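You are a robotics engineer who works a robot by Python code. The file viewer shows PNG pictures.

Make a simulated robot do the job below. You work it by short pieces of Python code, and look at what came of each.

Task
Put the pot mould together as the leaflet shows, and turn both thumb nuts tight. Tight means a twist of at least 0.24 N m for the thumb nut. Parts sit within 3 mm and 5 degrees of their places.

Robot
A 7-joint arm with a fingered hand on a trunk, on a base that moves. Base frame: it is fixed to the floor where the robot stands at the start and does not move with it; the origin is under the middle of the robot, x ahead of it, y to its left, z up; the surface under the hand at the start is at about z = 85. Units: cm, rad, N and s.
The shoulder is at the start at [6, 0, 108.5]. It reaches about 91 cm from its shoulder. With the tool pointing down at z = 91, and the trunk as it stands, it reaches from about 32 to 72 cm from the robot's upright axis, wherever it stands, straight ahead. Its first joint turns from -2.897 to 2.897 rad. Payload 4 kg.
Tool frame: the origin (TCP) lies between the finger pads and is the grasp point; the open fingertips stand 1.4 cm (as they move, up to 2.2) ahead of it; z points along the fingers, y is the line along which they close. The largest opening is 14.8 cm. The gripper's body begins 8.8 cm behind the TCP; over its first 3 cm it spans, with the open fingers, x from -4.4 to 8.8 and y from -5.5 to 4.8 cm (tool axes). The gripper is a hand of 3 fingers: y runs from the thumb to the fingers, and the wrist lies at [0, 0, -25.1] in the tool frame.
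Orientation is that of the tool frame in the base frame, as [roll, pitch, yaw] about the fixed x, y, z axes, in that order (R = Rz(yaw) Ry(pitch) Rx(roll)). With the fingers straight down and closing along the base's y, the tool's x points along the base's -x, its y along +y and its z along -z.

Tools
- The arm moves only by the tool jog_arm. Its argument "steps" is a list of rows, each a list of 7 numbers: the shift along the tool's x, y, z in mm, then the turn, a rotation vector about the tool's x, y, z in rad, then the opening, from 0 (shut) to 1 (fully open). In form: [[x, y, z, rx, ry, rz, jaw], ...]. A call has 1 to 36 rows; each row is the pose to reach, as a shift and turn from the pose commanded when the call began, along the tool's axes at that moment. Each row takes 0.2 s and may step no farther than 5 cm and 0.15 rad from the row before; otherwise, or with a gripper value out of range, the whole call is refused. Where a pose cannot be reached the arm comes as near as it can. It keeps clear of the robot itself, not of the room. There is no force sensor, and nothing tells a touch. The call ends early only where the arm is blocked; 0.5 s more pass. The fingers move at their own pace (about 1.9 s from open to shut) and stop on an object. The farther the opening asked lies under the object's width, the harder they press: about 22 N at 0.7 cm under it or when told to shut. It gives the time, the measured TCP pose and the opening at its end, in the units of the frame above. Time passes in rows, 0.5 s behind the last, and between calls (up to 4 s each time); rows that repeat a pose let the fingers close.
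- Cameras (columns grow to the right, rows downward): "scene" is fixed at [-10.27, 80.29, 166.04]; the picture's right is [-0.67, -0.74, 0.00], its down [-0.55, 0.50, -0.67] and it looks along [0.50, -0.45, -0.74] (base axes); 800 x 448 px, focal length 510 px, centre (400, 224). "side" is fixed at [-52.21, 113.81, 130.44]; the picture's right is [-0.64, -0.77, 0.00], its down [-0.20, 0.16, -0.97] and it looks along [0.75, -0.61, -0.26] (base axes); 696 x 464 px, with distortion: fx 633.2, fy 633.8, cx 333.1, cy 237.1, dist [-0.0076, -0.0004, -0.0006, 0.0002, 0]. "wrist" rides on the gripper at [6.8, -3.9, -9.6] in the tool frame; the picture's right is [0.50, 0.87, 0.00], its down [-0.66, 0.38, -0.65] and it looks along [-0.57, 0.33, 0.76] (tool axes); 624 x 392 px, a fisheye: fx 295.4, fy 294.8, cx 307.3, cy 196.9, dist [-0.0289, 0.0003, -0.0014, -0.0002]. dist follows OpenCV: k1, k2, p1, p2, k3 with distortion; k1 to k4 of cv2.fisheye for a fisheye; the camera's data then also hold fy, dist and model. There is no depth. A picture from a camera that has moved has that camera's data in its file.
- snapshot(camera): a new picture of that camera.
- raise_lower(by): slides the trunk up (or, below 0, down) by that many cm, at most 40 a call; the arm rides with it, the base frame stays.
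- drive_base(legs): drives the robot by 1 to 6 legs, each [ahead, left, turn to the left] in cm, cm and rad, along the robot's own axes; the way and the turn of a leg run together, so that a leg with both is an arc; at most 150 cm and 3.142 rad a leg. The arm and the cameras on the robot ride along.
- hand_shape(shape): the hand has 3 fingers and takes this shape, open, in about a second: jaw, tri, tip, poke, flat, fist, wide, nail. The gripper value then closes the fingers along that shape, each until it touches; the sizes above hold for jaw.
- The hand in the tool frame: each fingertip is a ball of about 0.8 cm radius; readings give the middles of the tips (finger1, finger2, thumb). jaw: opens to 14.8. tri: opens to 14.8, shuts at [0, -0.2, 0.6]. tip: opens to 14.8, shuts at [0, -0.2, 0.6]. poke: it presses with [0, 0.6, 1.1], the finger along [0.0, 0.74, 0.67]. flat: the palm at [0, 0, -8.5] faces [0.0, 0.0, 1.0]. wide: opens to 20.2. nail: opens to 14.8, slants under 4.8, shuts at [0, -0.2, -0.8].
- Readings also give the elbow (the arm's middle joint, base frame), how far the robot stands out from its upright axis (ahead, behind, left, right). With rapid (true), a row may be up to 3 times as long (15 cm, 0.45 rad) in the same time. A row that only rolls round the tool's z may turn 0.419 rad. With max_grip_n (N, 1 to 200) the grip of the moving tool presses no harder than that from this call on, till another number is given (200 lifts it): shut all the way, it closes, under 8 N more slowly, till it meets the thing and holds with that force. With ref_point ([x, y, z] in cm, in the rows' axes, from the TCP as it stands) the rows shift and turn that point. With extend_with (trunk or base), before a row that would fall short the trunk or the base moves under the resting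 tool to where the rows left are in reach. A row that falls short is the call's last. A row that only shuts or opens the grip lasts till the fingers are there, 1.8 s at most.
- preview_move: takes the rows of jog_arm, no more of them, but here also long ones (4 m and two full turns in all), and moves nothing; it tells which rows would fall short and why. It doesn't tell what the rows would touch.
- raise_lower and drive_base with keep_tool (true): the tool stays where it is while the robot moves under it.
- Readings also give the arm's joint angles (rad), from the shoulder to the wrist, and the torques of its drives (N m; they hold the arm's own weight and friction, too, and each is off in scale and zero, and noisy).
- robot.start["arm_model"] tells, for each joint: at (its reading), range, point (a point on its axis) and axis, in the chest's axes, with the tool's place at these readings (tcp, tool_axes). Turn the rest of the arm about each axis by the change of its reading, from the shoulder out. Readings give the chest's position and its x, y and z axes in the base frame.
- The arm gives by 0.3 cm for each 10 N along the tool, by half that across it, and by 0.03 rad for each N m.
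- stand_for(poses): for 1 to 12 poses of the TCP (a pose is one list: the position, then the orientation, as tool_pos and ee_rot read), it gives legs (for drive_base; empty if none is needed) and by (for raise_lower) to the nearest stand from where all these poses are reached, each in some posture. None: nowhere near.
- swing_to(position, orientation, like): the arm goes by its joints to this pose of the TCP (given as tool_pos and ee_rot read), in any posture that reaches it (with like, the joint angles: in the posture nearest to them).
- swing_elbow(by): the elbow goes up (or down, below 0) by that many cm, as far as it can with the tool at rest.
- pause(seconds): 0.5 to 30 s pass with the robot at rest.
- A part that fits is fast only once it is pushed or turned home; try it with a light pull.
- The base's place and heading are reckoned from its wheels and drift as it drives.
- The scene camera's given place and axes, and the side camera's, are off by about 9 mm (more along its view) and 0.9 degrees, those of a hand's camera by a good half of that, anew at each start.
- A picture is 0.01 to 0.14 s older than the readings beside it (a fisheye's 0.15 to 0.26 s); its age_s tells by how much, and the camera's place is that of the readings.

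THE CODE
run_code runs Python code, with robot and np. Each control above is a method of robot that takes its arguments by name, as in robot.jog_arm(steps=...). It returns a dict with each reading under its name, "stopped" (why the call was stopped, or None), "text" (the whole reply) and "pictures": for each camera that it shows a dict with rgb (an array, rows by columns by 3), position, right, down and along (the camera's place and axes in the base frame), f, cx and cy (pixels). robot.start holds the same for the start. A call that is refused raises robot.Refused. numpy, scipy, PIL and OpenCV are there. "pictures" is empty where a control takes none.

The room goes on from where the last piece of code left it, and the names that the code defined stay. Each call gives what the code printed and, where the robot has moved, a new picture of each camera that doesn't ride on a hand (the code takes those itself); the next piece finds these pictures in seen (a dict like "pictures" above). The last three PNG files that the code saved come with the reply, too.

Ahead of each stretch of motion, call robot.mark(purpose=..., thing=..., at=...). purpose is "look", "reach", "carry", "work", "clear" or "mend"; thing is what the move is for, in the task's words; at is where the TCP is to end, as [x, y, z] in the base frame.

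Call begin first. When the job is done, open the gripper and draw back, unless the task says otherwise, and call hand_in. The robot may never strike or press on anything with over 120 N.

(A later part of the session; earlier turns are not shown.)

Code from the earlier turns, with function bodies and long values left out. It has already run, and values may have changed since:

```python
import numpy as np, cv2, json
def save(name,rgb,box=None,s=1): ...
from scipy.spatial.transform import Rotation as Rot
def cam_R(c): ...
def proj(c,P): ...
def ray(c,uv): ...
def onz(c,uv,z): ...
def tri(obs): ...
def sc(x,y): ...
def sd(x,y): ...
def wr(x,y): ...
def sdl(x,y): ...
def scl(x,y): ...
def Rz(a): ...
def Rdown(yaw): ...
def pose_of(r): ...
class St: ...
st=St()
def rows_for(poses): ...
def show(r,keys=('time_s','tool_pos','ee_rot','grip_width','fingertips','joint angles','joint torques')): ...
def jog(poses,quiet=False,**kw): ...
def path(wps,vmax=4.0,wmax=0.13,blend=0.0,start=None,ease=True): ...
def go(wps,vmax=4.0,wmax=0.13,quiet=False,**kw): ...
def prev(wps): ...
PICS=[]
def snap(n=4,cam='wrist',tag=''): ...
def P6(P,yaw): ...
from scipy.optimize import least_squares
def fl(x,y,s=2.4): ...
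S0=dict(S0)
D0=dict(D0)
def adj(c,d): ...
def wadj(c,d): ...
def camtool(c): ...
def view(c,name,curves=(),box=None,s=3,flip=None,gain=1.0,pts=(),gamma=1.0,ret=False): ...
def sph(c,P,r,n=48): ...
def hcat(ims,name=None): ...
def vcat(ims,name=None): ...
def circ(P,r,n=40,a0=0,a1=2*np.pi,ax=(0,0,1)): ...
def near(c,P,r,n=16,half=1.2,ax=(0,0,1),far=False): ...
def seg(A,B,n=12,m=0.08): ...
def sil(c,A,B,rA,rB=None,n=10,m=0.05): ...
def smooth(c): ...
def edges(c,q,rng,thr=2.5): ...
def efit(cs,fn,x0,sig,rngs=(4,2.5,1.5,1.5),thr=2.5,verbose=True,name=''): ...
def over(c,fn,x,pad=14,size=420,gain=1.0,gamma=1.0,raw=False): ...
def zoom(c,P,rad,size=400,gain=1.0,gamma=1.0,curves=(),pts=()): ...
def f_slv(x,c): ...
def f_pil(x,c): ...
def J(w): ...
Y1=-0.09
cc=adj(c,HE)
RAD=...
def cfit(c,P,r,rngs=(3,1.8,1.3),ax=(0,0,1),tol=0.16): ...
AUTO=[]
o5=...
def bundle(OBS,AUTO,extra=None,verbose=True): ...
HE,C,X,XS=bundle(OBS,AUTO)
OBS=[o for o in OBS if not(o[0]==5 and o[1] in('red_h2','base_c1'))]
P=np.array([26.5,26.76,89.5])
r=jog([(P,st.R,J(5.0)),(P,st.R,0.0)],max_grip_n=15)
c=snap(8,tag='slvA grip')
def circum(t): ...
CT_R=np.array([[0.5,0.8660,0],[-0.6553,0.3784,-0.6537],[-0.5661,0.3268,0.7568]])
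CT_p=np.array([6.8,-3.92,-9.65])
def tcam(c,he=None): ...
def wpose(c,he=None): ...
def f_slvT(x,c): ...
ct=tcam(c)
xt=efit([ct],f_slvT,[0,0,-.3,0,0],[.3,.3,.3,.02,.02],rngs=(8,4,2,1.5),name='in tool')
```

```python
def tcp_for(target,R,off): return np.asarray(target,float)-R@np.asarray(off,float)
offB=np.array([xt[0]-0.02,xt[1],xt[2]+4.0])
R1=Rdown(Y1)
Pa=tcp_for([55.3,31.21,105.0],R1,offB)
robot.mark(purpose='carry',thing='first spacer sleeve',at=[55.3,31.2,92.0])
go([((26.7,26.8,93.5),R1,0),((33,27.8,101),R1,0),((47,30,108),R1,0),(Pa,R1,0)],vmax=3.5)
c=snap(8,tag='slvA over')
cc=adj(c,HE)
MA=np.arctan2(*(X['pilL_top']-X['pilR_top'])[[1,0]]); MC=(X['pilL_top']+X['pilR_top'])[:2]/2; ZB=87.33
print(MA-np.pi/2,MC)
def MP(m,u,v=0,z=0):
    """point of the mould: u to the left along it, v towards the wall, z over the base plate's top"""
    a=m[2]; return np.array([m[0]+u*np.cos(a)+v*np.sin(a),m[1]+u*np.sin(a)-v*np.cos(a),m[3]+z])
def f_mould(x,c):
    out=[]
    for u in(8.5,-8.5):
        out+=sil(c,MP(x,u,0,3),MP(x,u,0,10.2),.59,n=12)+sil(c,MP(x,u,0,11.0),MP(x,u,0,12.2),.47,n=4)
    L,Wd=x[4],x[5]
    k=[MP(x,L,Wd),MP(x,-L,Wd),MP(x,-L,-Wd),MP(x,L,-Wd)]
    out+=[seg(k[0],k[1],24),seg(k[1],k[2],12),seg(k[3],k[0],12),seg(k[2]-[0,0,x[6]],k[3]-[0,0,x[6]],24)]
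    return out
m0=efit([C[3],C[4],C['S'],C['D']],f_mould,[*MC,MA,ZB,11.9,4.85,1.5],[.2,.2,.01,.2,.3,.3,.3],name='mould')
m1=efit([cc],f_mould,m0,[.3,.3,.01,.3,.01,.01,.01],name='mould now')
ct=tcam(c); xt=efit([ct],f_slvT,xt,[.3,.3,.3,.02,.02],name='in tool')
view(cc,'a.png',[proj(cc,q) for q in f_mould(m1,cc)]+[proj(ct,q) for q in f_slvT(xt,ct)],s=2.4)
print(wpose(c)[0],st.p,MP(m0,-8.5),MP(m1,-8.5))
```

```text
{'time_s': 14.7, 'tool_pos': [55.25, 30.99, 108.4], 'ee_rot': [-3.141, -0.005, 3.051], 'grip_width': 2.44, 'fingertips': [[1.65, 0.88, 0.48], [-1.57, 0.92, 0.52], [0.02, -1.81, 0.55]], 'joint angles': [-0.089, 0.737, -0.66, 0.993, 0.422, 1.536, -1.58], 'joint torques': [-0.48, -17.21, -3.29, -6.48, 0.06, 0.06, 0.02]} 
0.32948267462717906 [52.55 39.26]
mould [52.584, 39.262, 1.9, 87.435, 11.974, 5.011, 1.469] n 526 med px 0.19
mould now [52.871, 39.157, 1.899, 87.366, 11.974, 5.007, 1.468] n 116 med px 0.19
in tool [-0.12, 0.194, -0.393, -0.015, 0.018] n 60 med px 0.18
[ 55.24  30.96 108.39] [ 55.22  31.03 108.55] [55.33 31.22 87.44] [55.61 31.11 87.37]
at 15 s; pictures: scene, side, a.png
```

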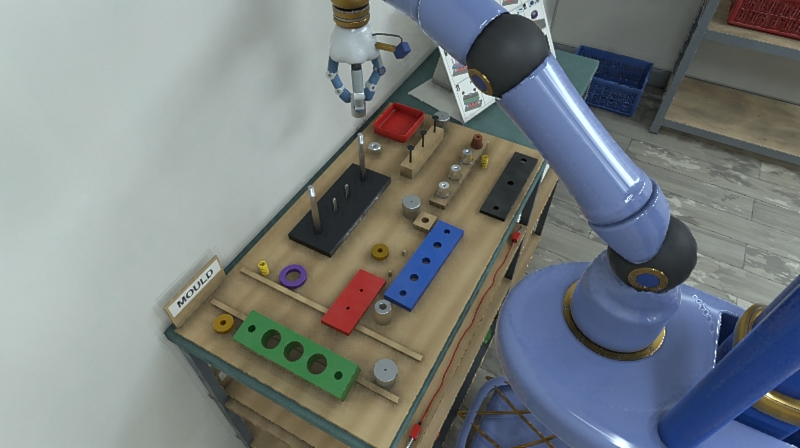

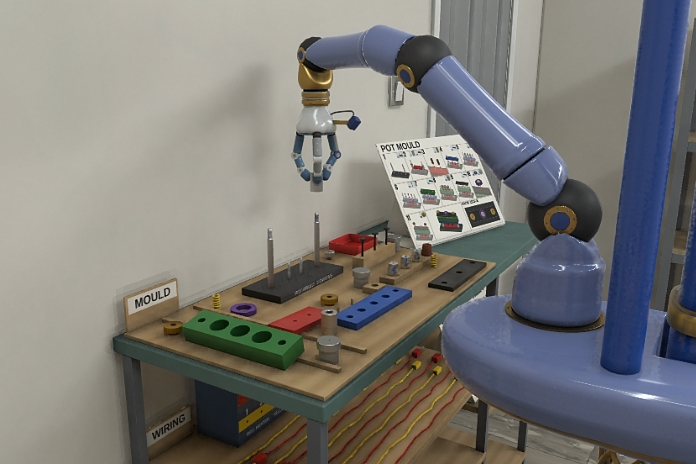

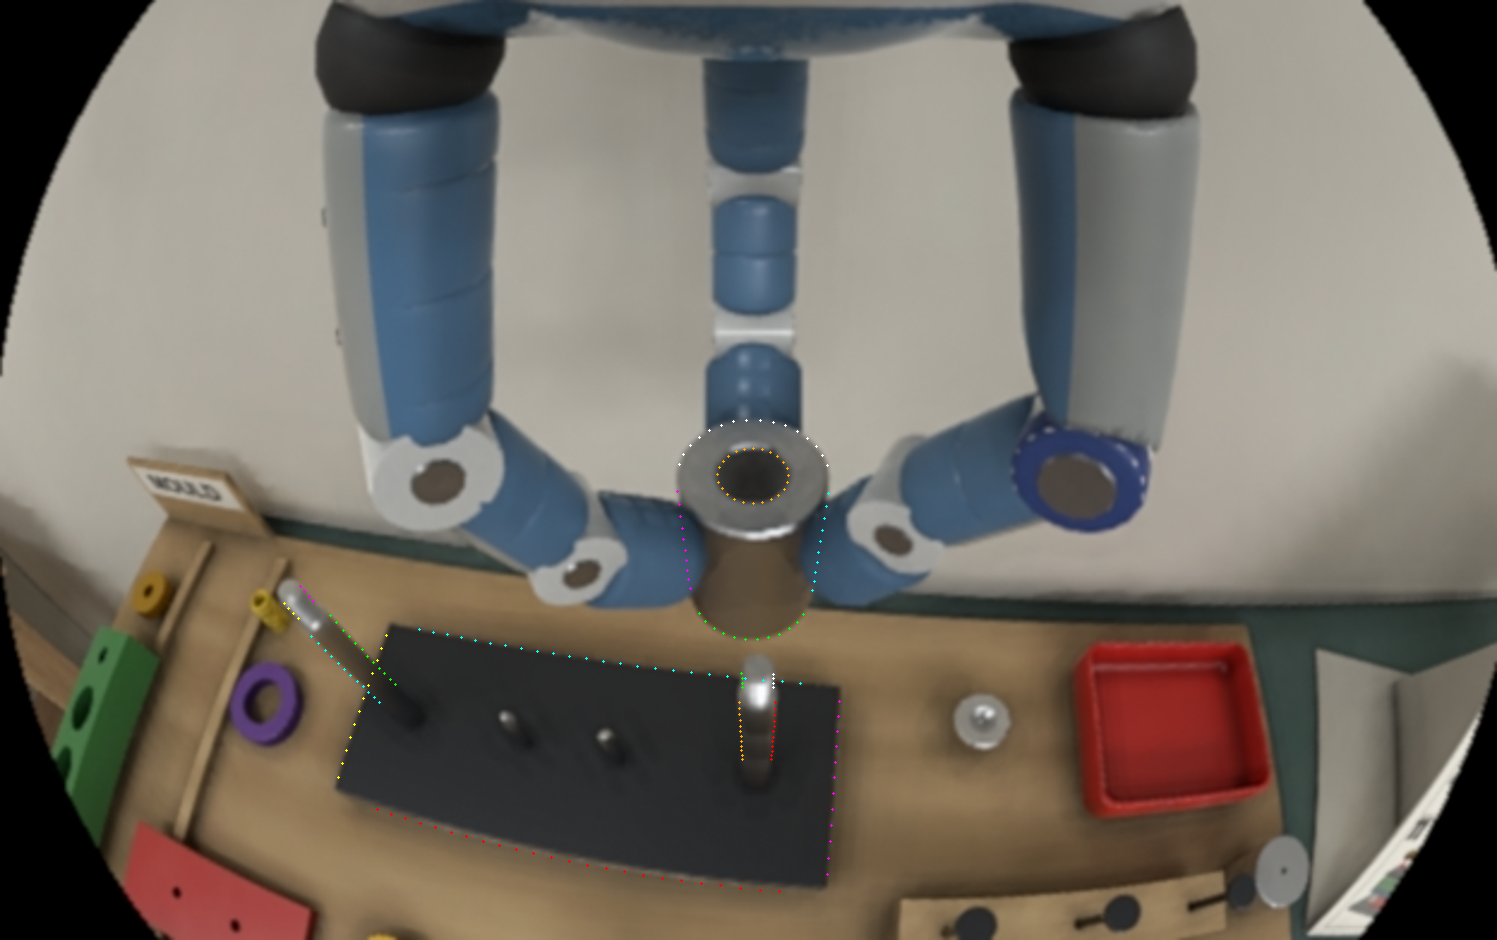

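```python
def mould_curves(m,c,which='all'):
    out=[]
    for u in(8.5,-8.5):
        out+=sil(c,MP(m,u,0,4.5),MP(m,u,0,10.0),m[7],n=8)
    L,Wd=m[4],m[5]
    k=[MP(m,L,Wd),MP(m,-L,Wd),MP(m,-L,-Wd),MP(m,L,-Wd)]; dz=np.array([0,0,m[6]])
    for a,b,n in((0,1,16),(1,2,8),(2,3,16),(3,0,8)):
        mid=(k[a]+k[b])/2; nrm=mid-MP(m,0,0)
        out.append(seg(k[a]-dz,k[b]-dz,n) if (c['position']-mid)@nrm>0 else seg(k[a],k[b],n))
    return out
def mould_edges(c,m,tol=0.7):
    fn=lambda x,cc: mould_curves(np.concatenate([x,m[4:]]),cc)
    x=efit([c],fn,m[:4],[.3,.3,.01,.3],verbose=False)
    E=[]
    for cv in fn(x,c):
        q=proj(c,cv); e,nn,ok=edges(c,q,1.5,4); dd=abs(((q-e)*nn).sum(1)); ok=ok&(dd<tol)
        if ok.mean()<0.35: ok[:]=False
        E.append((e,nn,ok))
    return E
def bundle(OBS,AUTO,ME,m,TOOL=(),verbose=True,ps=.05,rs=.001):
    ak={(i,k) for i,k,_ in AUTO}
    O=[(i,k,np.array(uv),0.6) for i,k,uv in OBS if (i,k) not in ak and not k.endswith('_bot') and not k.startswith('base_c')]+[(i,k,np.array(uv),0.18) for i,k,uv in AUTO]
    from collections import Counter
    cnt=Counter(k for _,k,_,_ in O); O=[o for o in O if cnt[o[1]]>1]
    names=sorted({o[1] for o in O}); wi=sorted({o[0] for o in O if not isinstance(o[0],str)}|{i for i in ME if not isinstance(i,str)})
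    base={'S':S0,'D':D0,**{i:PICS[i] for i in wi}}
    X0=[X[k] if k in X else tri([(base[i],uv) for i,kk,uv,_ in O if kk==k])[0] for k in names]
    n=18+6*len(wi)
    grp={i:([names.index(o[1]) for o in O if o[0]==i],np.array([o[2] for o in O if o[0]==i]),np.array([o[3] for o in O if o[0]==i])) for i in base}
    def cams(x):
        C={'S':adj(S0,x[6:12]),'D':adj(D0,x[12:18])}
        for k,i in enumerate(wi): C[i]=wadj(adj(PICS[i],x[:6]),x[18+6*k:24+6*k])
        return C
    sig=np.concatenate([[.4]*3+[.007]*3,[.7,.7,1.2]+[.012]*3,[.7,.7,1.2]+[.012]*3]+[([1,1,.06,.001,.001,.02] if i<2 else [ps]*3+[rs]*3) for i in wi])
    def res(x):
        C=cams(x); mm=x[n:n+8]; Xp=x[n+8:].reshape(-1,3); out=[]
        for i in base:
            if len(grp[i][0]): out.append(((proj(C[i],Xp[grp[i][0]])-grp[i][1])/grp[i][2][:,None]).ravel())
        for i,E in ME.items():
            q=proj(C[i],np.concatenate(mould_curves(mm,C[i]))); e=np.concatenate([a[0] for a in E]); nn=np.concatenate([a[1] for a in E]); ok=np.concatenate([a[2] for a in E])
            out.append(((q-e)*nn).sum(1)[ok]/0.5)
        for uv,xy,z,sg in TOOL:
            ct=tcam(PICS[0],x[:6]); out.append((onz(ct,uv,z(dict(zip(names,Xp))) if callable(z) else z)[:2]-xy)/sg)
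        return np.concatenate(out+[x[:n]/sig])
    s=least_squares(res,np.concatenate([np.zeros(n),m,np.ravel(X0)]),loss='soft_l1',f_scale=1.5,x_scale='jac')
    cov=np.linalg.inv(s.jac.T@s.jac); sd_=np.sqrt(np.diag(cov))
    C=cams(s.x); Xn=dict(zip(names,s.x[n+8:].reshape(-1,3)))
    for i,k,uv,w in O:
        e=proj(C[i],Xn[k])[0]-uv
        if np.linalg.norm(e)>4*w and verbose: print('resid',i,k,e)
    print('rms',np.sqrt(np.mean(s.fun[:-n]**2)))
    print('handeye',s.x[:3],s.x[3:6]*1000,'+-',sd_[:3],sd_[3:6]*1000)
    for k,i in enumerate(wi): print(i,PICS[i]['tag'],s.x[18+6*k:21+6*k],s.x[21+6*k:24+6*k]*1000)
    print('mould',s.x[n:n+8].round(4).tolist())
    return s.x[:6],C,Xn,s.x[n:n+8]
M=np.array([*m0,.59])
C[7]=cc
o7=dict(bush=(982,717),ring=(264,702),nutB=(147,591),sprB=(262,601),pinL_top=(506,717),pinR_top=(604,737),red_h1=(176,892),red_h2=(235,925),insC=(1284,870),ej1=(976,925),ej2=(1122,913),grn_h1=(102,654),pilL_top=(288,589),pilR_top=(758,668))
for k,v in o7.items(): OBS.append((7,k,fl(*v)))
ME={i:mould_edges(C[i],M) for i in('S','D',2,3,4,5,7)}
print({i:[int(a[2].sum()) for a in E] for i,E in ME.items()})
HE,C,X,M=bundle(OBS,AUTO,ME,M)
print('looser poses'); _=bundle(OBS,AUTO,ME,M,ps=.2,rs=.004)
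```

```text
{'S': [6, 6, 6, 8, 15, 8, 15, 8], 'D': [8, 8, 8, 8, 15, 8, 16, 8], 2: [5, 7, 7, 8, 8, 8, 16, 8], 3: [7, 8, 7, 6, 15, 8, 16, 6], 4: [8, 8, 8, 8, 11, 8, 14, 8], 5: [0, 0, 0, 0, 14, 8, 9, 8], 7: [7, 8, 8, 3, 14, 8, 0, 7]}
rms 0.47517375264144246
handeye [ 0.1   0.06 -0.75] [  0.5  -10.43  -3.5 ] +- [0.21 0.15 0.15] [1.53 1.62 1.49]
0 start [ 0.08  0.06 -0.02] [-0.58 -0.51 -1.31]
2 after drive [ 0.   -0.03  0.  ] [ 0.98 -0.35 -0.82]
3 way1 [-0.01 -0.03 -0.09] [0.8  0.82 0.35]
4 way2 [0.02 0.01 0.03] [ 1.15 -1.92 -2.07]
5 slvA pre [0.09 0.02 0.  ] [-2.5   4.1   1.71]
7 slvA over [-0.28  0.02  0.05] [-0.59  0.15  0.69]
mould [52.4777, 39.0675, 1.8986, 87.3974, 11.9604, 4.9915, 1.464, 0.5842]
looser poses
rms 0.4538222932579843
handeye [-0.11 -0.01 -0.55] [-0.69 -9.64 -4.91] +- [0.34 0.28 0.35] [2.19 2.84 3.01]
0 start [ 0.15  0.11 -0.01] [-0.29 -0.22 -1.33]
2 after drive [-0.04 -0.06 -0.08] [ 3.9  -1.32 -0.43]
3 way1 [ 0.01 -0.1  -0.07] [2.22 1.27 0.71]
4 way2 [0.08 0.   0.08] [ 1.52 -1.48 -1.82]
5 slvA pre [0.18 0.01 0.1 ] [-2.73  5.98  2.33]
7 slvA over [-0.29  0.1   0.15] [-1.78 -0.19 -0.02]
mould [52.6542, 38.9617, 1.9002, 87.2883, 11.9581, 4.9939, 1.4557, 0.5835]
at 15 s; pictures: none, as the robot has not moved
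```

```python
HE=np.array([0.0,0.02,-0.66,-0.0001,-0.010,-0.0042])
M=np.array([52.56,39.02,1.8995,87.35,11.96,4.99,1.46,0.585])
def toolpose(cw):
    """tool pose (map frame) from a world camera that already holds the hand-eye offset"""
    ct=tcam(cw); R=cam_R(cw).T@cam_R(ct); return cw['position']-R@ct['position'],R
def wfit(c,fn,rngs=(6,3,2,1.5),ps=.4,rs=.003,name='loc',d0=None):
    """locate the camera against map curves fn(c); returns the moved camera"""
    c0=adj(c,HE); smooth(c0); c['_s']=c0['_s']; d=np.zeros(6) if d0 is None else np.array(d0,float); sig=np.array([ps]*3+[rs]*3)
    for rng in rngs:
        c1=wadj(c0,d); cv=fn(c1); E=[edges(c1,proj(c1,q),rng,3) for q in cv]
        e=np.concatenate([a[0] for a in E]); nn=np.concatenate([a[1] for a in E]); ok=np.concatenate([a[2] for a in E]); Q=np.concatenate(cv); nd=ok.sum()
        res=lambda d: np.concatenate([((proj(wadj(c0,d),Q)-e)*nn).sum(1)[ok]/0.45,d/sig])
        def rho(z):
            r=np.empty((3,len(z))); r[0]=np.log1p(z); r[1]=1/(1+z); r[2]=-1/(1+z)**2
            r[0,nd:]=z[nd:]; r[1,nd:]=1; r[2,nd:]=0; return r
        s=least_squares(res,d,loss=rho,f_scale=max(1,.6*rng),x_scale=sig); d=s.x
    cw=wadj(c0,d); p,R=toolpose(cw)
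    print(name,'shift',d[:3],'rot',d[3:]*1000,'n',nd,'med px %.2f'%(np.median(abs(s.fun[:nd]))*.45),'tcp(map)',p)
    cw['d']=d; return cw
def refpose(c):
    """best guess of the pose in the robot's own terms"""
    p1,R1_=wpose(c); p2,R2_=pose_of(c['read']); p3,R3=c['cmd']
    return 0.4*p1+0.3*p2+0.3*p3, Rot.from_matrix([R1_,R2_,R3]).mean([.4,.3,.3]).as_matrix()
def to_cmd(c,cw,P,R):
    """command that brings the tool to the map pose P,R"""
    pm,Rm=toolpose(cw); pr,Rr=refpose(c); Q=Rr@Rm.T
    return pr+Q@(np.asarray(P)-pm), Q@R
def mould_fn(c):
    out=mould_curves(M,c)
    for u in(8.5,-8.5): out+=sil(c,MP(M,u,0,11.0),MP(M,u,0,12.1),.47,n=4)+[near(c,MP(M,u,0,12.45),.45,6,1.0,far=True)]
    return out
c=PICS[7]; cw=wfit(c,mould_fn)
ct=tcam(c); xt=efit([ct],f_slvT,xt,[.3,.3,.3,.02,.02],name='in tool')
pm,Rm=toolpose(cw); ax=np.array([xt[3],xt[4],1]); offB=xt[:3]+4*ax
print('sleeve bottom (map)',pm+Rm@offB,'axis',Rm@ax*1000,'pillar',MP(M,-8.5,0,12.6))
view(cw,'a.png',[proj(cw,q) for q in mould_fn(cw)]+[proj(ct,q) for q in f_slvT(xt,ct)],(100,160,400,392),5,gamma=.7)
```

```text
loc shift [-0.21 -0.02  0.07] rot [0.94 0.91 3.11] n 98 med px 0.14 tcp(map) [ 55.01  30.97 108.45]
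in tool [-0.082, 0.046, -0.29, -0.015, 0.017] n 59 med px 0.17
sleeve bottom (map) [ 55.14  31.08 104.74] axis [    9.41    16.59 -1000.08] pillar [55.3  30.98 99.95]
at 15 s; pictures: a.png
```

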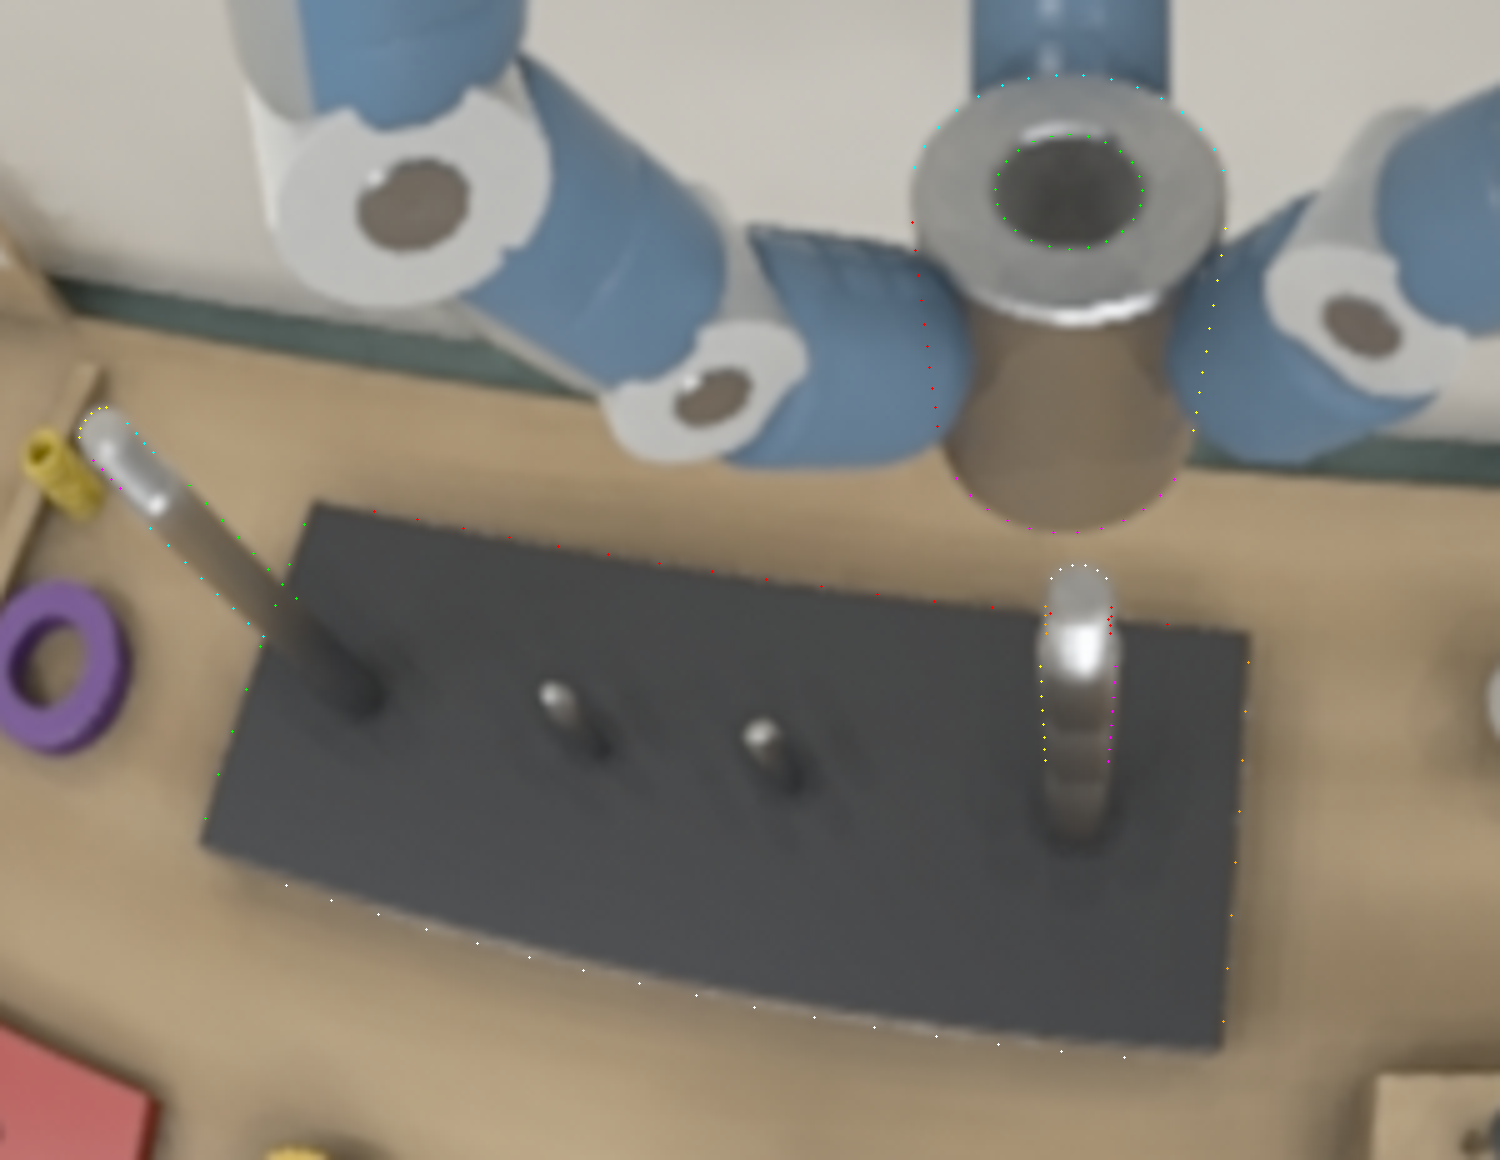

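```python
def align(Rm,ax,f=1.0):
    """turn the tool so that the held part's axis (tool frame, pointing down) is vertical"""
    a=Rm@(np.asarray(ax)/np.linalg.norm(ax)); v=np.cross(a,[0,0,-1.]); return Rot.from_rotvec(v*f).as_matrix()@Rm
Rd=align(Rm,[xt[3]*.7,xt[4]*.7,1])
def tgt(c,cw,point,Rd,off,jaw=0):
    P,R=to_cmd(c,cw,tcp_for(point,Rd,off),Rd); return (P,R,jaw)
a=tgt(c,cw,MP(M,-8.5,0,13.6),Rd,offB); b=tgt(c,cw,MP(M,-8.5,0,9.6),Rd,offB)
ps=path([a],vmax=1.6)+path([b],vmax=0.8,start=a,ease=False)
jog(ps)
c=snap(6,tag='slvA on')
ct=tcam(c); xt2=efit([ct],f_slvT,xt,[.3,.3,.3,.02,.02],name='in tool')
cw=wfit(c,mould_fn,d0=cw['d'])
pm,Rm=toolpose(cw); print('sleeve top',pm+Rm@xt2[:3],'bottom',pm+Rm@(xt2[:3]+4*np.array([xt2[3],xt2[4],1])))
view(cw,'a.png',[proj(cw,q) for q in mould_fn(cw)]+[proj(ct,q) for q in f_slvT(xt2,ct)],s=2.4)
```

```text
{'time_s': 16.9, 'tool_pos': [55.43, 30.98, 100.72], 'ee_rot': [-3.134, -0.009, 3.049], 'grip_width': 2.44, 'fingertips': [[1.7, 0.94, 0.49], [-1.66, 0.94, 0.49], [0.02, -1.81, 0.55]], 'joint angles': [-0.127, 0.789, -0.663, 1.169, 0.457, 1.339, -1.623], 'joint torques': [-0.34, -17.44, -3.41, -6.27, 0.07, -0.27, 0.01]} 
in tool [-0.06, 0.029, -0.339, 0.001, 0.006] n 59 med px 0.19
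loc shift [-0.18  0.09  0.25] rot [ 2.1  -6.44 -4.8 ] n 75 med px 0.16 tcp(map) [ 55.23  30.99 100.85]
sleeve top [ 55.29  31.01 101.18] bottom [55.27 31.01 97.18]
at 17 s; pictures: scene, side, a.png
```

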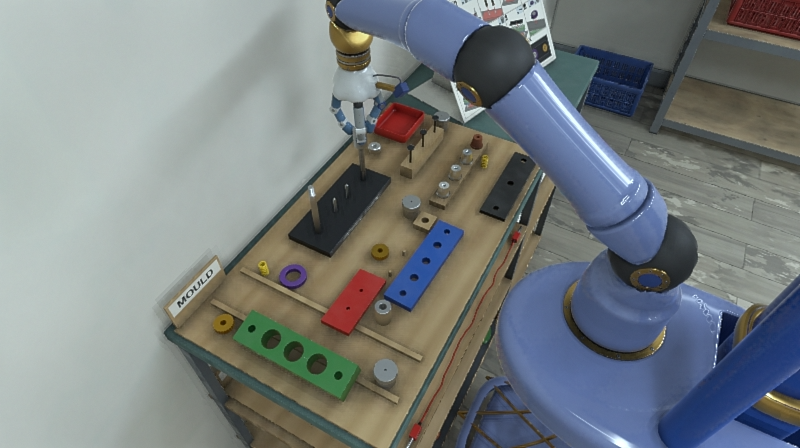

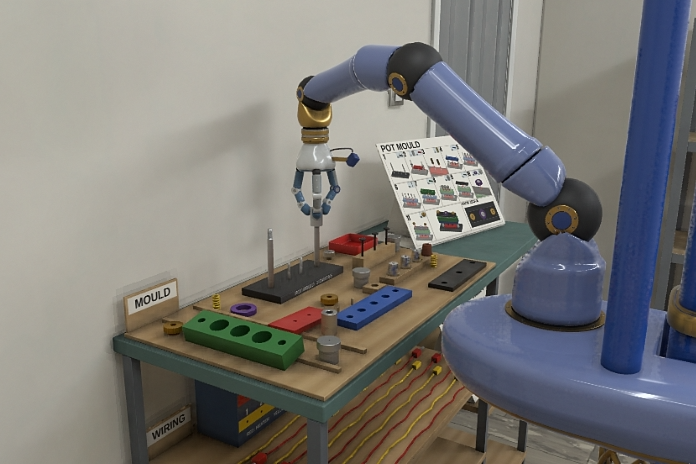

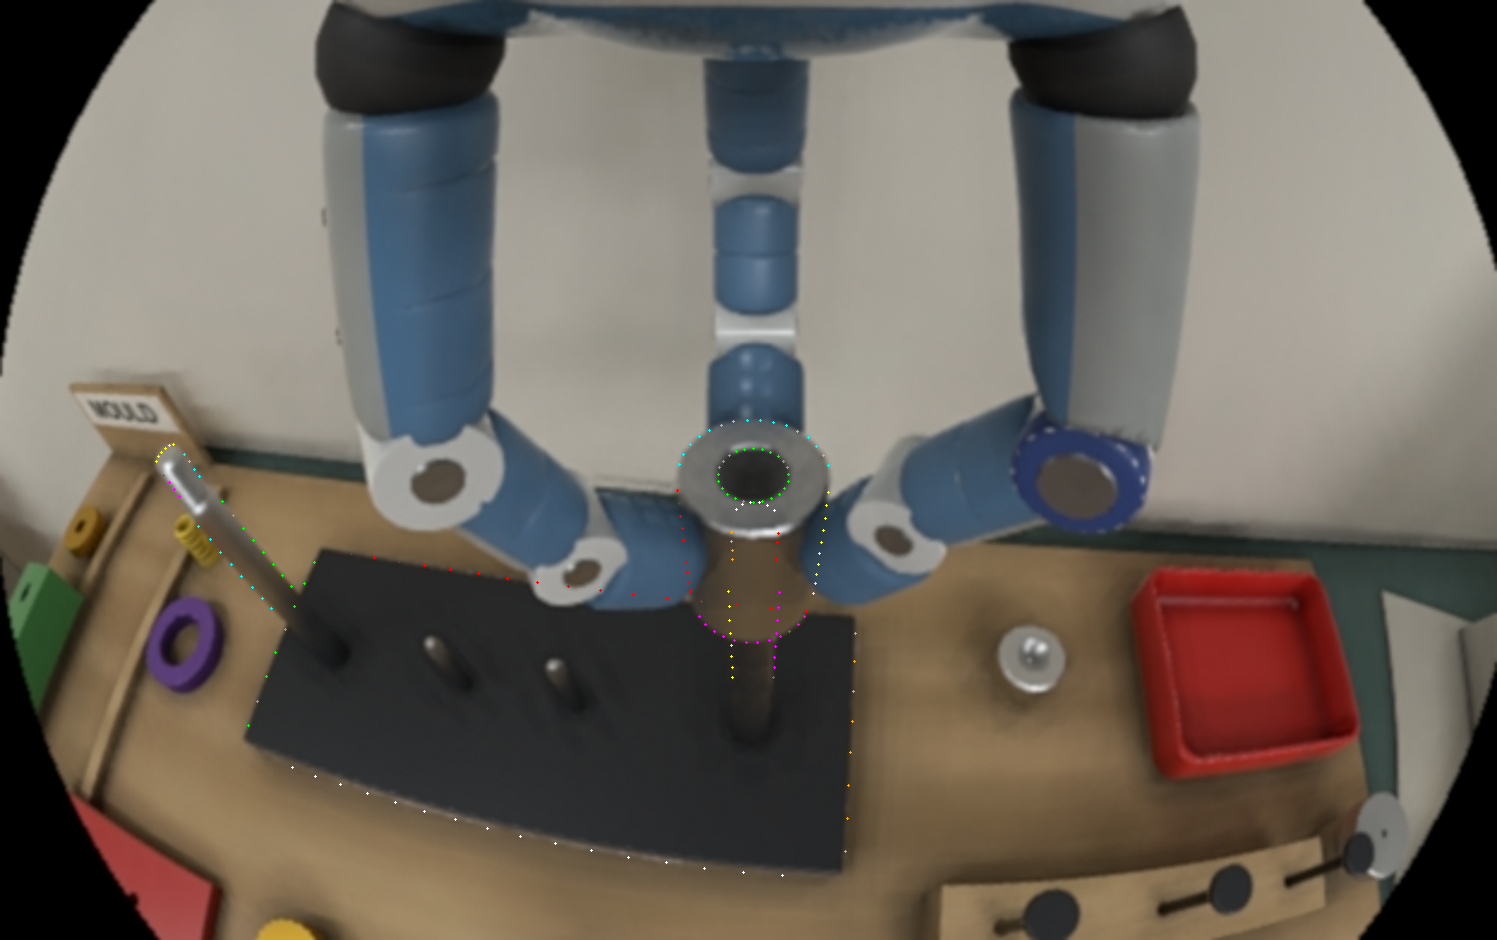

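```python
a=tgt(c,cw,[*MP(M,-8.5)[:2],91.78],Rdown(Y1),[xt2[0],xt2[1],0])
a=(a[0],Rot.from_matrix([a[1],st.R]).mean().as_matrix(),0)
go([a],vmax=2.0)
c=snap(4,tag='slvA down')
ct=tcam(c); xt3=efit([ct],f_slvT,xt2,[.3,.3,.3,.02,.02],name='in tool')
view(ct,'a.png',[proj(ct,q) for q in f_slvT(xt3,ct)],s=2)
assert abs(xt3[2]-xt2[2])<0.5
robot.mark(purpose='clear',thing='first spacer sleeve',at=[55.4,31.0,103.0])
p0=st.p.copy()
jog([(p0,st.R,J(4.6))]+path([(p0+[0,0,10.5],st.R,J(6.0))],vmax=3.5,start=(p0,st.R,J(4.6))))
robot.mark(purpose='reach',thing='second spacer sleeve',at=[27.0,50.3,89.7])
go([((47,36,104),Rdown(0.0),J(6)),((29,49,98),Rdown(0.1),J(6)),((27.0,50.3,94),Rdown(0.1),J(6))])
c=snap(6,tag='slvB pre'); cc=adj(c,HE)
def f_slvW(x,c): return f_slv([x[0],x[1],x[2],1.395,.645,x[2]-4],c)
xb=efit([cc],f_slvW,X['slvB'],[.4,.4,.15],rngs=(8,4,2,1.5),name='slvB')
view(cc,'b.png',[proj(cc,q) for q in f_slvW(xb,cc)],s=2.4)
```

```text
{'time_s': 18.5, 'tool_pos': [55.33, 30.78, 91.42], 'ee_rot': [-3.134, -0.008, 3.049], 'grip_width': 2.46, 'fingertips': [[1.61, 0.95, 0.44], [-1.74, 0.96, 0.41], [0.05, -1.81, 0.55]], 'joint angles': [-0.127, 0.883, -0.627, 1.295, 0.517, 1.134, -1.674], 'joint torques': [1.67, -17.2, -5.04, -6.09, -0.4, -0.49, 0.1]} 
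in tool [-0.009, 0.038, -0.416, -0.024, 0.012] n 39 med px 0.29
{'time_s': 20.9, 'tool_pos': [55.22, 30.85, 102.01], 'ee_rot': [-3.132, -0.009, 3.05], 'grip_width': 5.98, 'fingertips': [[3.3, 1.88, 0.5], [-3.2, 1.91, 0.6], [0.0, -3.81, 0.65]], 'joint angles': [-0.117, 0.764, -0.648, 1.154, 0.433, 1.363, -1.609], 'joint torques': [0.41, -15.55, -2.99, -5.98, 0.0, 0.15, 0.08]} 
{'time_s': 23.6, 'tool_pos': [26.93, 50.19, 94.11], 'ee_rot': [-3.139, -0.003, -3.043], 'grip_width': 6.01, 'fingertips': [[3.25, 1.96, 0.65], [-3.2, 1.91, 0.6], [0.0, -3.81, 0.65]], 'joint angles': [-0.944, 0.326, -0.618, 2.1, 0.264, 0.791, -1.155], 'joint torques': [0.16, -9.55, -1.43, -4.92, 0.11, 0.13, 0.02]} 
slvB [27.166, 50.061, 89.703] n 67 med px 0.21
at 24 s; pictures: scene, side, a.png, b.png
```

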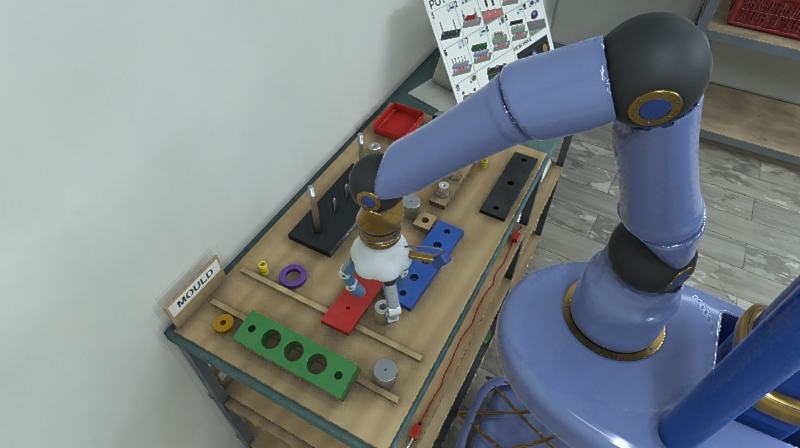

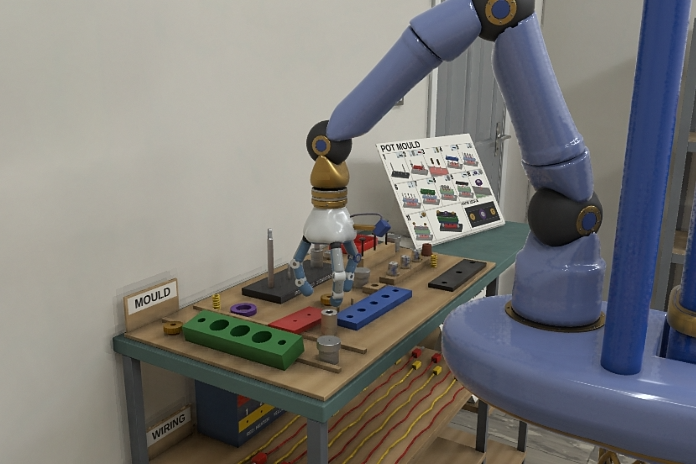

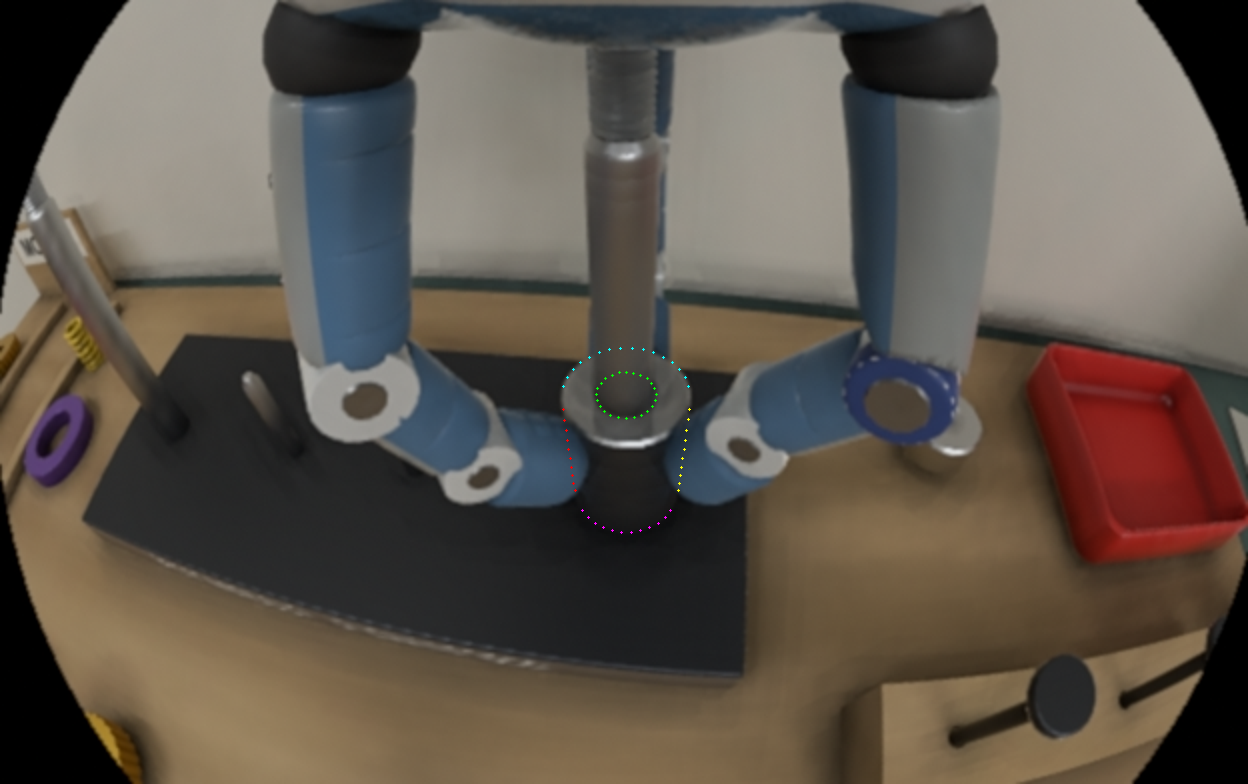

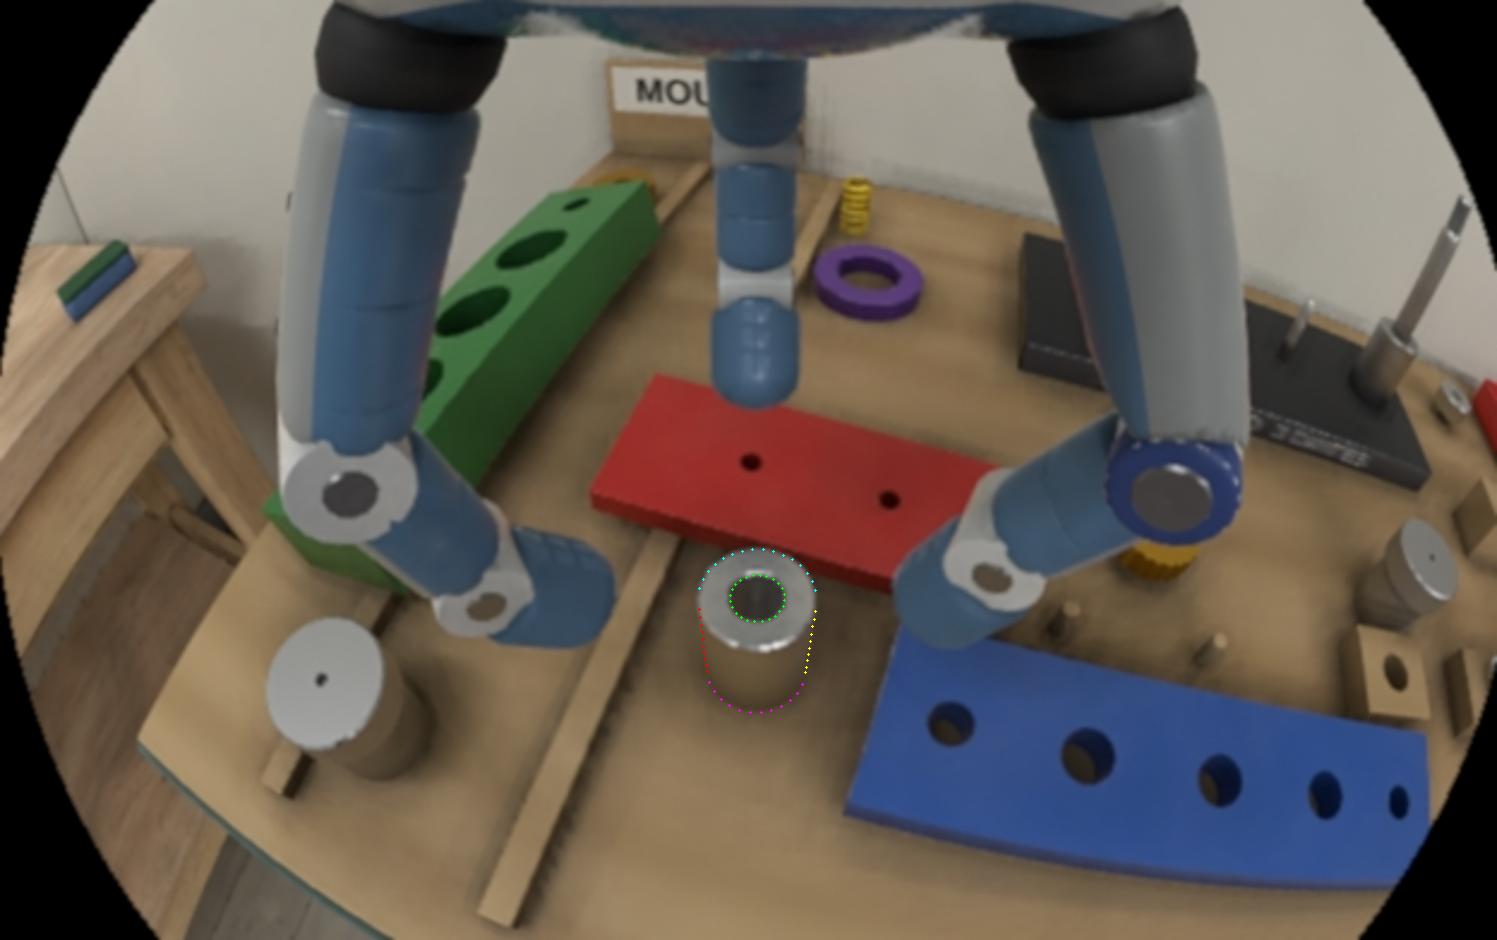

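```python
Rg=Rdown(0.1)
a=tgt(c,cc,[xb[0],xb[1],xb[2]-0.22],Rg,[0,0,0],J(4.8))
ps=path([a],vmax=1.8); jog(ps+[(a[0],a[1],0.0)],max_grip_n=15)
c=snap(5,tag='slvB grip'); ct=tcam(c); xt=efit([ct],f_slvT,[0,0,-.25,0,0],[.3,.3,.3,.02,.02],rngs=(6,3,2,1.5),name='in tool')
assert 2.2<st.last['grip_width']<2.9
R1=Rdown(-0.15)
offB=xt[:3]+[0,0,4]
Pa=tcp_for(MP(M,8.5,0,17.6)+[.15,0,0],R1,offB)
robot.mark(purpose='carry',thing='second spacer sleeve',at=[49.9,47.1,91.8])
go([(st.p+[.2,0,4],Rg,0),((33,49.4,101),Rdown(0),0),((44,47.8,107.8),R1,0),(Pa,R1,0)],vmax=3.5)
c=snap(8,tag='slvB over'); cw=wfit(c,mould_fn)
ct=tcam(c); xt=efit([ct],f_slvT,xt,[.3,.3,.3,.02,.02],name='in tool')
pm,Rm=toolpose(cw); ax=np.array([xt[3],xt[4],1]); offB=xt[:3]+4*ax
print('sleeve bottom (map)',pm+Rm@offB,'axis',Rm@ax*1000,'pillar',MP(M,8.5,0,12.6))
view(cw,'a.png',[proj(cw,q) for q in mould_fn(cw)]+[proj(ct,q) for q in f_slvT(xt,ct)],(230,160,560,392),4.5,gamma=.7)
```

```text
{'time_s': 26.2, 'tool_pos': [27.05, 49.97, 89.5], 'ee_rot': [-3.14, -0.002, -3.042], 'grip_width': 2.33, 'fingertips': [[1.74, 1.0, 0.64], [-1.72, 1.05, 0.52], [-0.09, -1.78, 0.55]], 'joint angles': [-0.871, 0.426, -0.546, 2.133, 0.353, 0.67, -1.236], 'joint torques': [-0.12, -10.59, -2.02, -4.6, 0.01, 0.1, 0.08]} 
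in tool [-0.057, 0.026, -0.292, -0.011, 0.0] n 59 med px 0.23
{'time_s': 28.9, 'tool_pos': [49.93, 46.91, 108.64], 'ee_rot': [-3.139, -0.008, 2.995], 'grip_width': 2.34, 'fingertips': [[1.75, 0.92, 0.58], [-1.72, 1.05, 0.52], [0.01, -1.78, 0.46]], 'joint angles': [-0.394, 0.707, -0.639, 1.037, 0.398, 1.518, -1.22], 'joint torques': [-0.32, -16.93, -3.39, -6.19, -0.05, 0.04, 0.01]} 
loc shift [-0.24  0.08  0.03] rot [ 2.4  -2.34 -0.2 ] n 94 med px 0.20 tcp(map) [ 49.84  46.93 108.63]
in tool [-0.106, 0.087, -0.224, -0.03, 0.013] n 61 med px 0.16
sleeve bottom (map) [ 50.05  47.04 104.85] axis [   24.08     9.3  -1000.2 ] pillar [49.82 47.06 99.95]
at 29 s; pictures: scene, side, a.png
```

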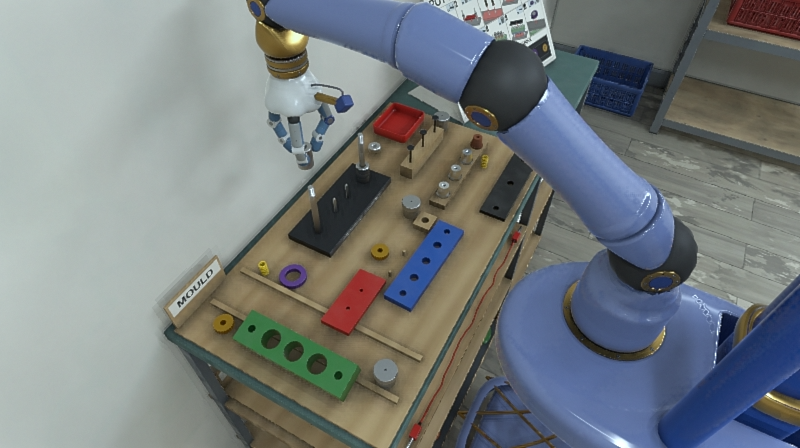

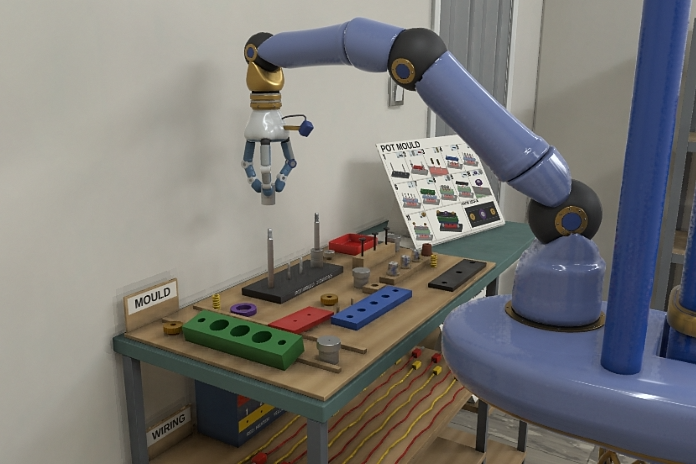

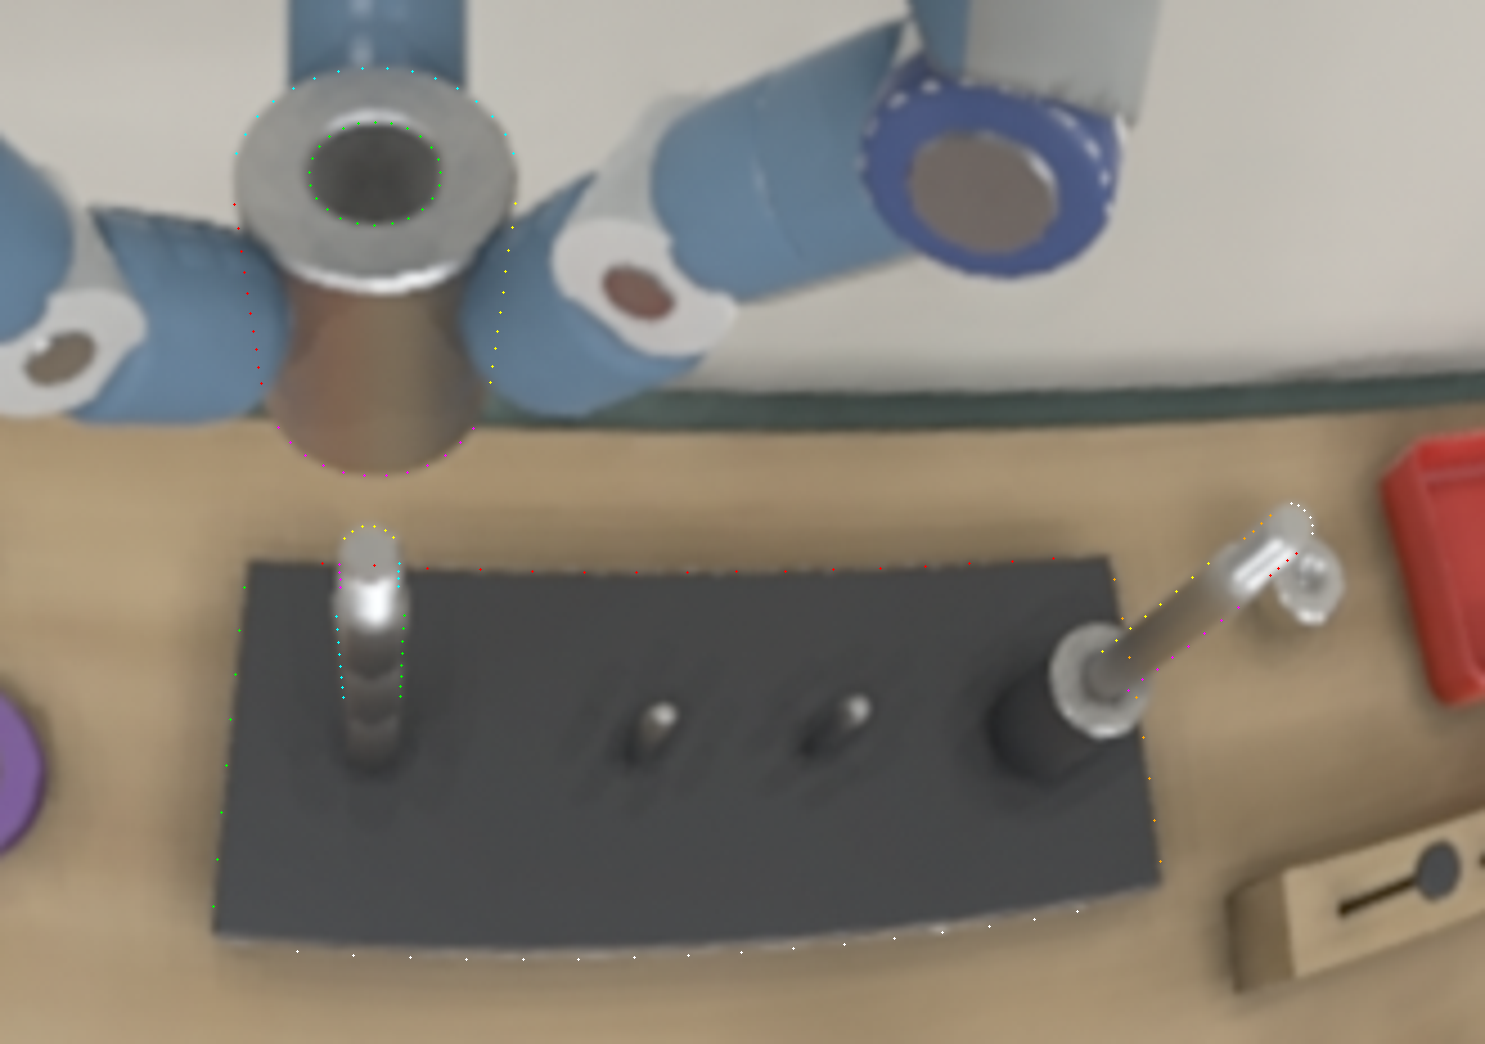

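```python
Rd=align(Rm,[xt[3]*.4,xt[4]*.4,1]); offB=xt[:3]+4*np.array([xt[3]*.6,xt[4]*.6,1])
a=tgt(c,cw,MP(M,8.5,0,13.6),Rd,offB); b=tgt(c,cw,MP(M,8.5,0,10.0),Rd,offB); e=tgt(c,cw,[*MP(M,8.5)[:2],91.75],Rd,[xt[0],xt[1],0])
jog(path([a],vmax=1.6)+path([b],vmax=0.9,start=a,ease=False)+path([e],vmax=2.0,start=b))
c=snap(4,tag='slvB down'); ct=tcam(c); xt3=efit([ct],f_slvT,xt,[.3,.3,.3,.02,.02],name='in tool')
view(ct,'a.png',[proj(ct,q) for q in f_slvT(xt3,ct)],s=1.6)
def box_curves(c,p,R,L,W,T,holes=(),n=14,top_only=False):
    """p = centre of the top face, R cols = long, across, up"""
    k=[p+R@[a*L/2,b*W/2,0] for a,b in((1,1),(-1,1),(-1,-1),(1,-1))]; dz=R[:,2]*T; out=[]
    for i in range(4):
        A,B=k[i],k[(i+1)%4]; mid=(A+B)/2; nn=n if i%2==0 else n//2
        out.append(seg(A,B,nn))
        if not top_only and (c['position']-mid)@(mid-p)>0: out.append(seg(A-dz,B-dz,nn))
    for u,r in holes: out.append(circ(p+R[:,0]*u,r,16,ax=R[:,2]))
    return out
def RR(x): return Rot.from_euler('xyz',x).as_matrix()
def f_red(x,c): return box_curves(c,x[:3],RR(x[3:6]),x[6],x[7],x[8],[(x[9],x[10]),(-x[9],x[10])])
iB=[i for i,c in enumerate(PICS) if c['tag']=='slvB pre'][0]
def map_fn(names): return lambda c:[circ(X[k],RAD[k],16) for k in names]
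cB=wfit(PICS[iB],map_fn(['blue_h1','blue_h2','blue_h3','blue_h4','blue_h5','insB','insA','slvB','wood_h']))
xr=efit([cB,C['S'],C['D']],f_red,[32.9,51.9,87.4,0,-.1,1.92,12.5,5,.8,2.25,.37],[.3,.3,.3,.02,.05,.05,.5,.3,.2,.1,.05],rngs=(8,5,3,2,1.5),name='red')
hcat([over(cq,f_red,xr,size=520) for cq in(cB,C['S'],C['D'])],'b.png')
```

```text
{'time_s': 32.1, 'tool_pos': [49.88, 46.91, 91.78], 'ee_rot': [-3.132, -0.012, 2.996], 'grip_width': 2.39, 'fingertips': [[1.75, 0.92, 0.58], [-1.72, 1.05, 0.52], [0.01, -1.78, 0.46]], 'joint angles': [-0.436, 0.846, -0.606, 1.346, 0.492, 1.115, -1.309], 'joint torques': [-0.31, -17.7, -3.72, -5.96, -0.04, 0.14, 0.08]} 
in tool [-0.023, 0.043, -0.347, -0.041, 0.016] n 37 med px 0.21
loc shift [-0.16  0.14  0.18] rot [-2.84 -1.4   0.73] n 144 med px 0.23 tcp(map) [26.78 50.15 94.22]
red [32.777, 51.831, 87.404, 0.004, -0.077, 1.915, 13.175, 5.61, 0.006, 2.257, 0.318] n 264 med px 0.12
at 32 s; pictures: scene, side, a.png, b.png
```

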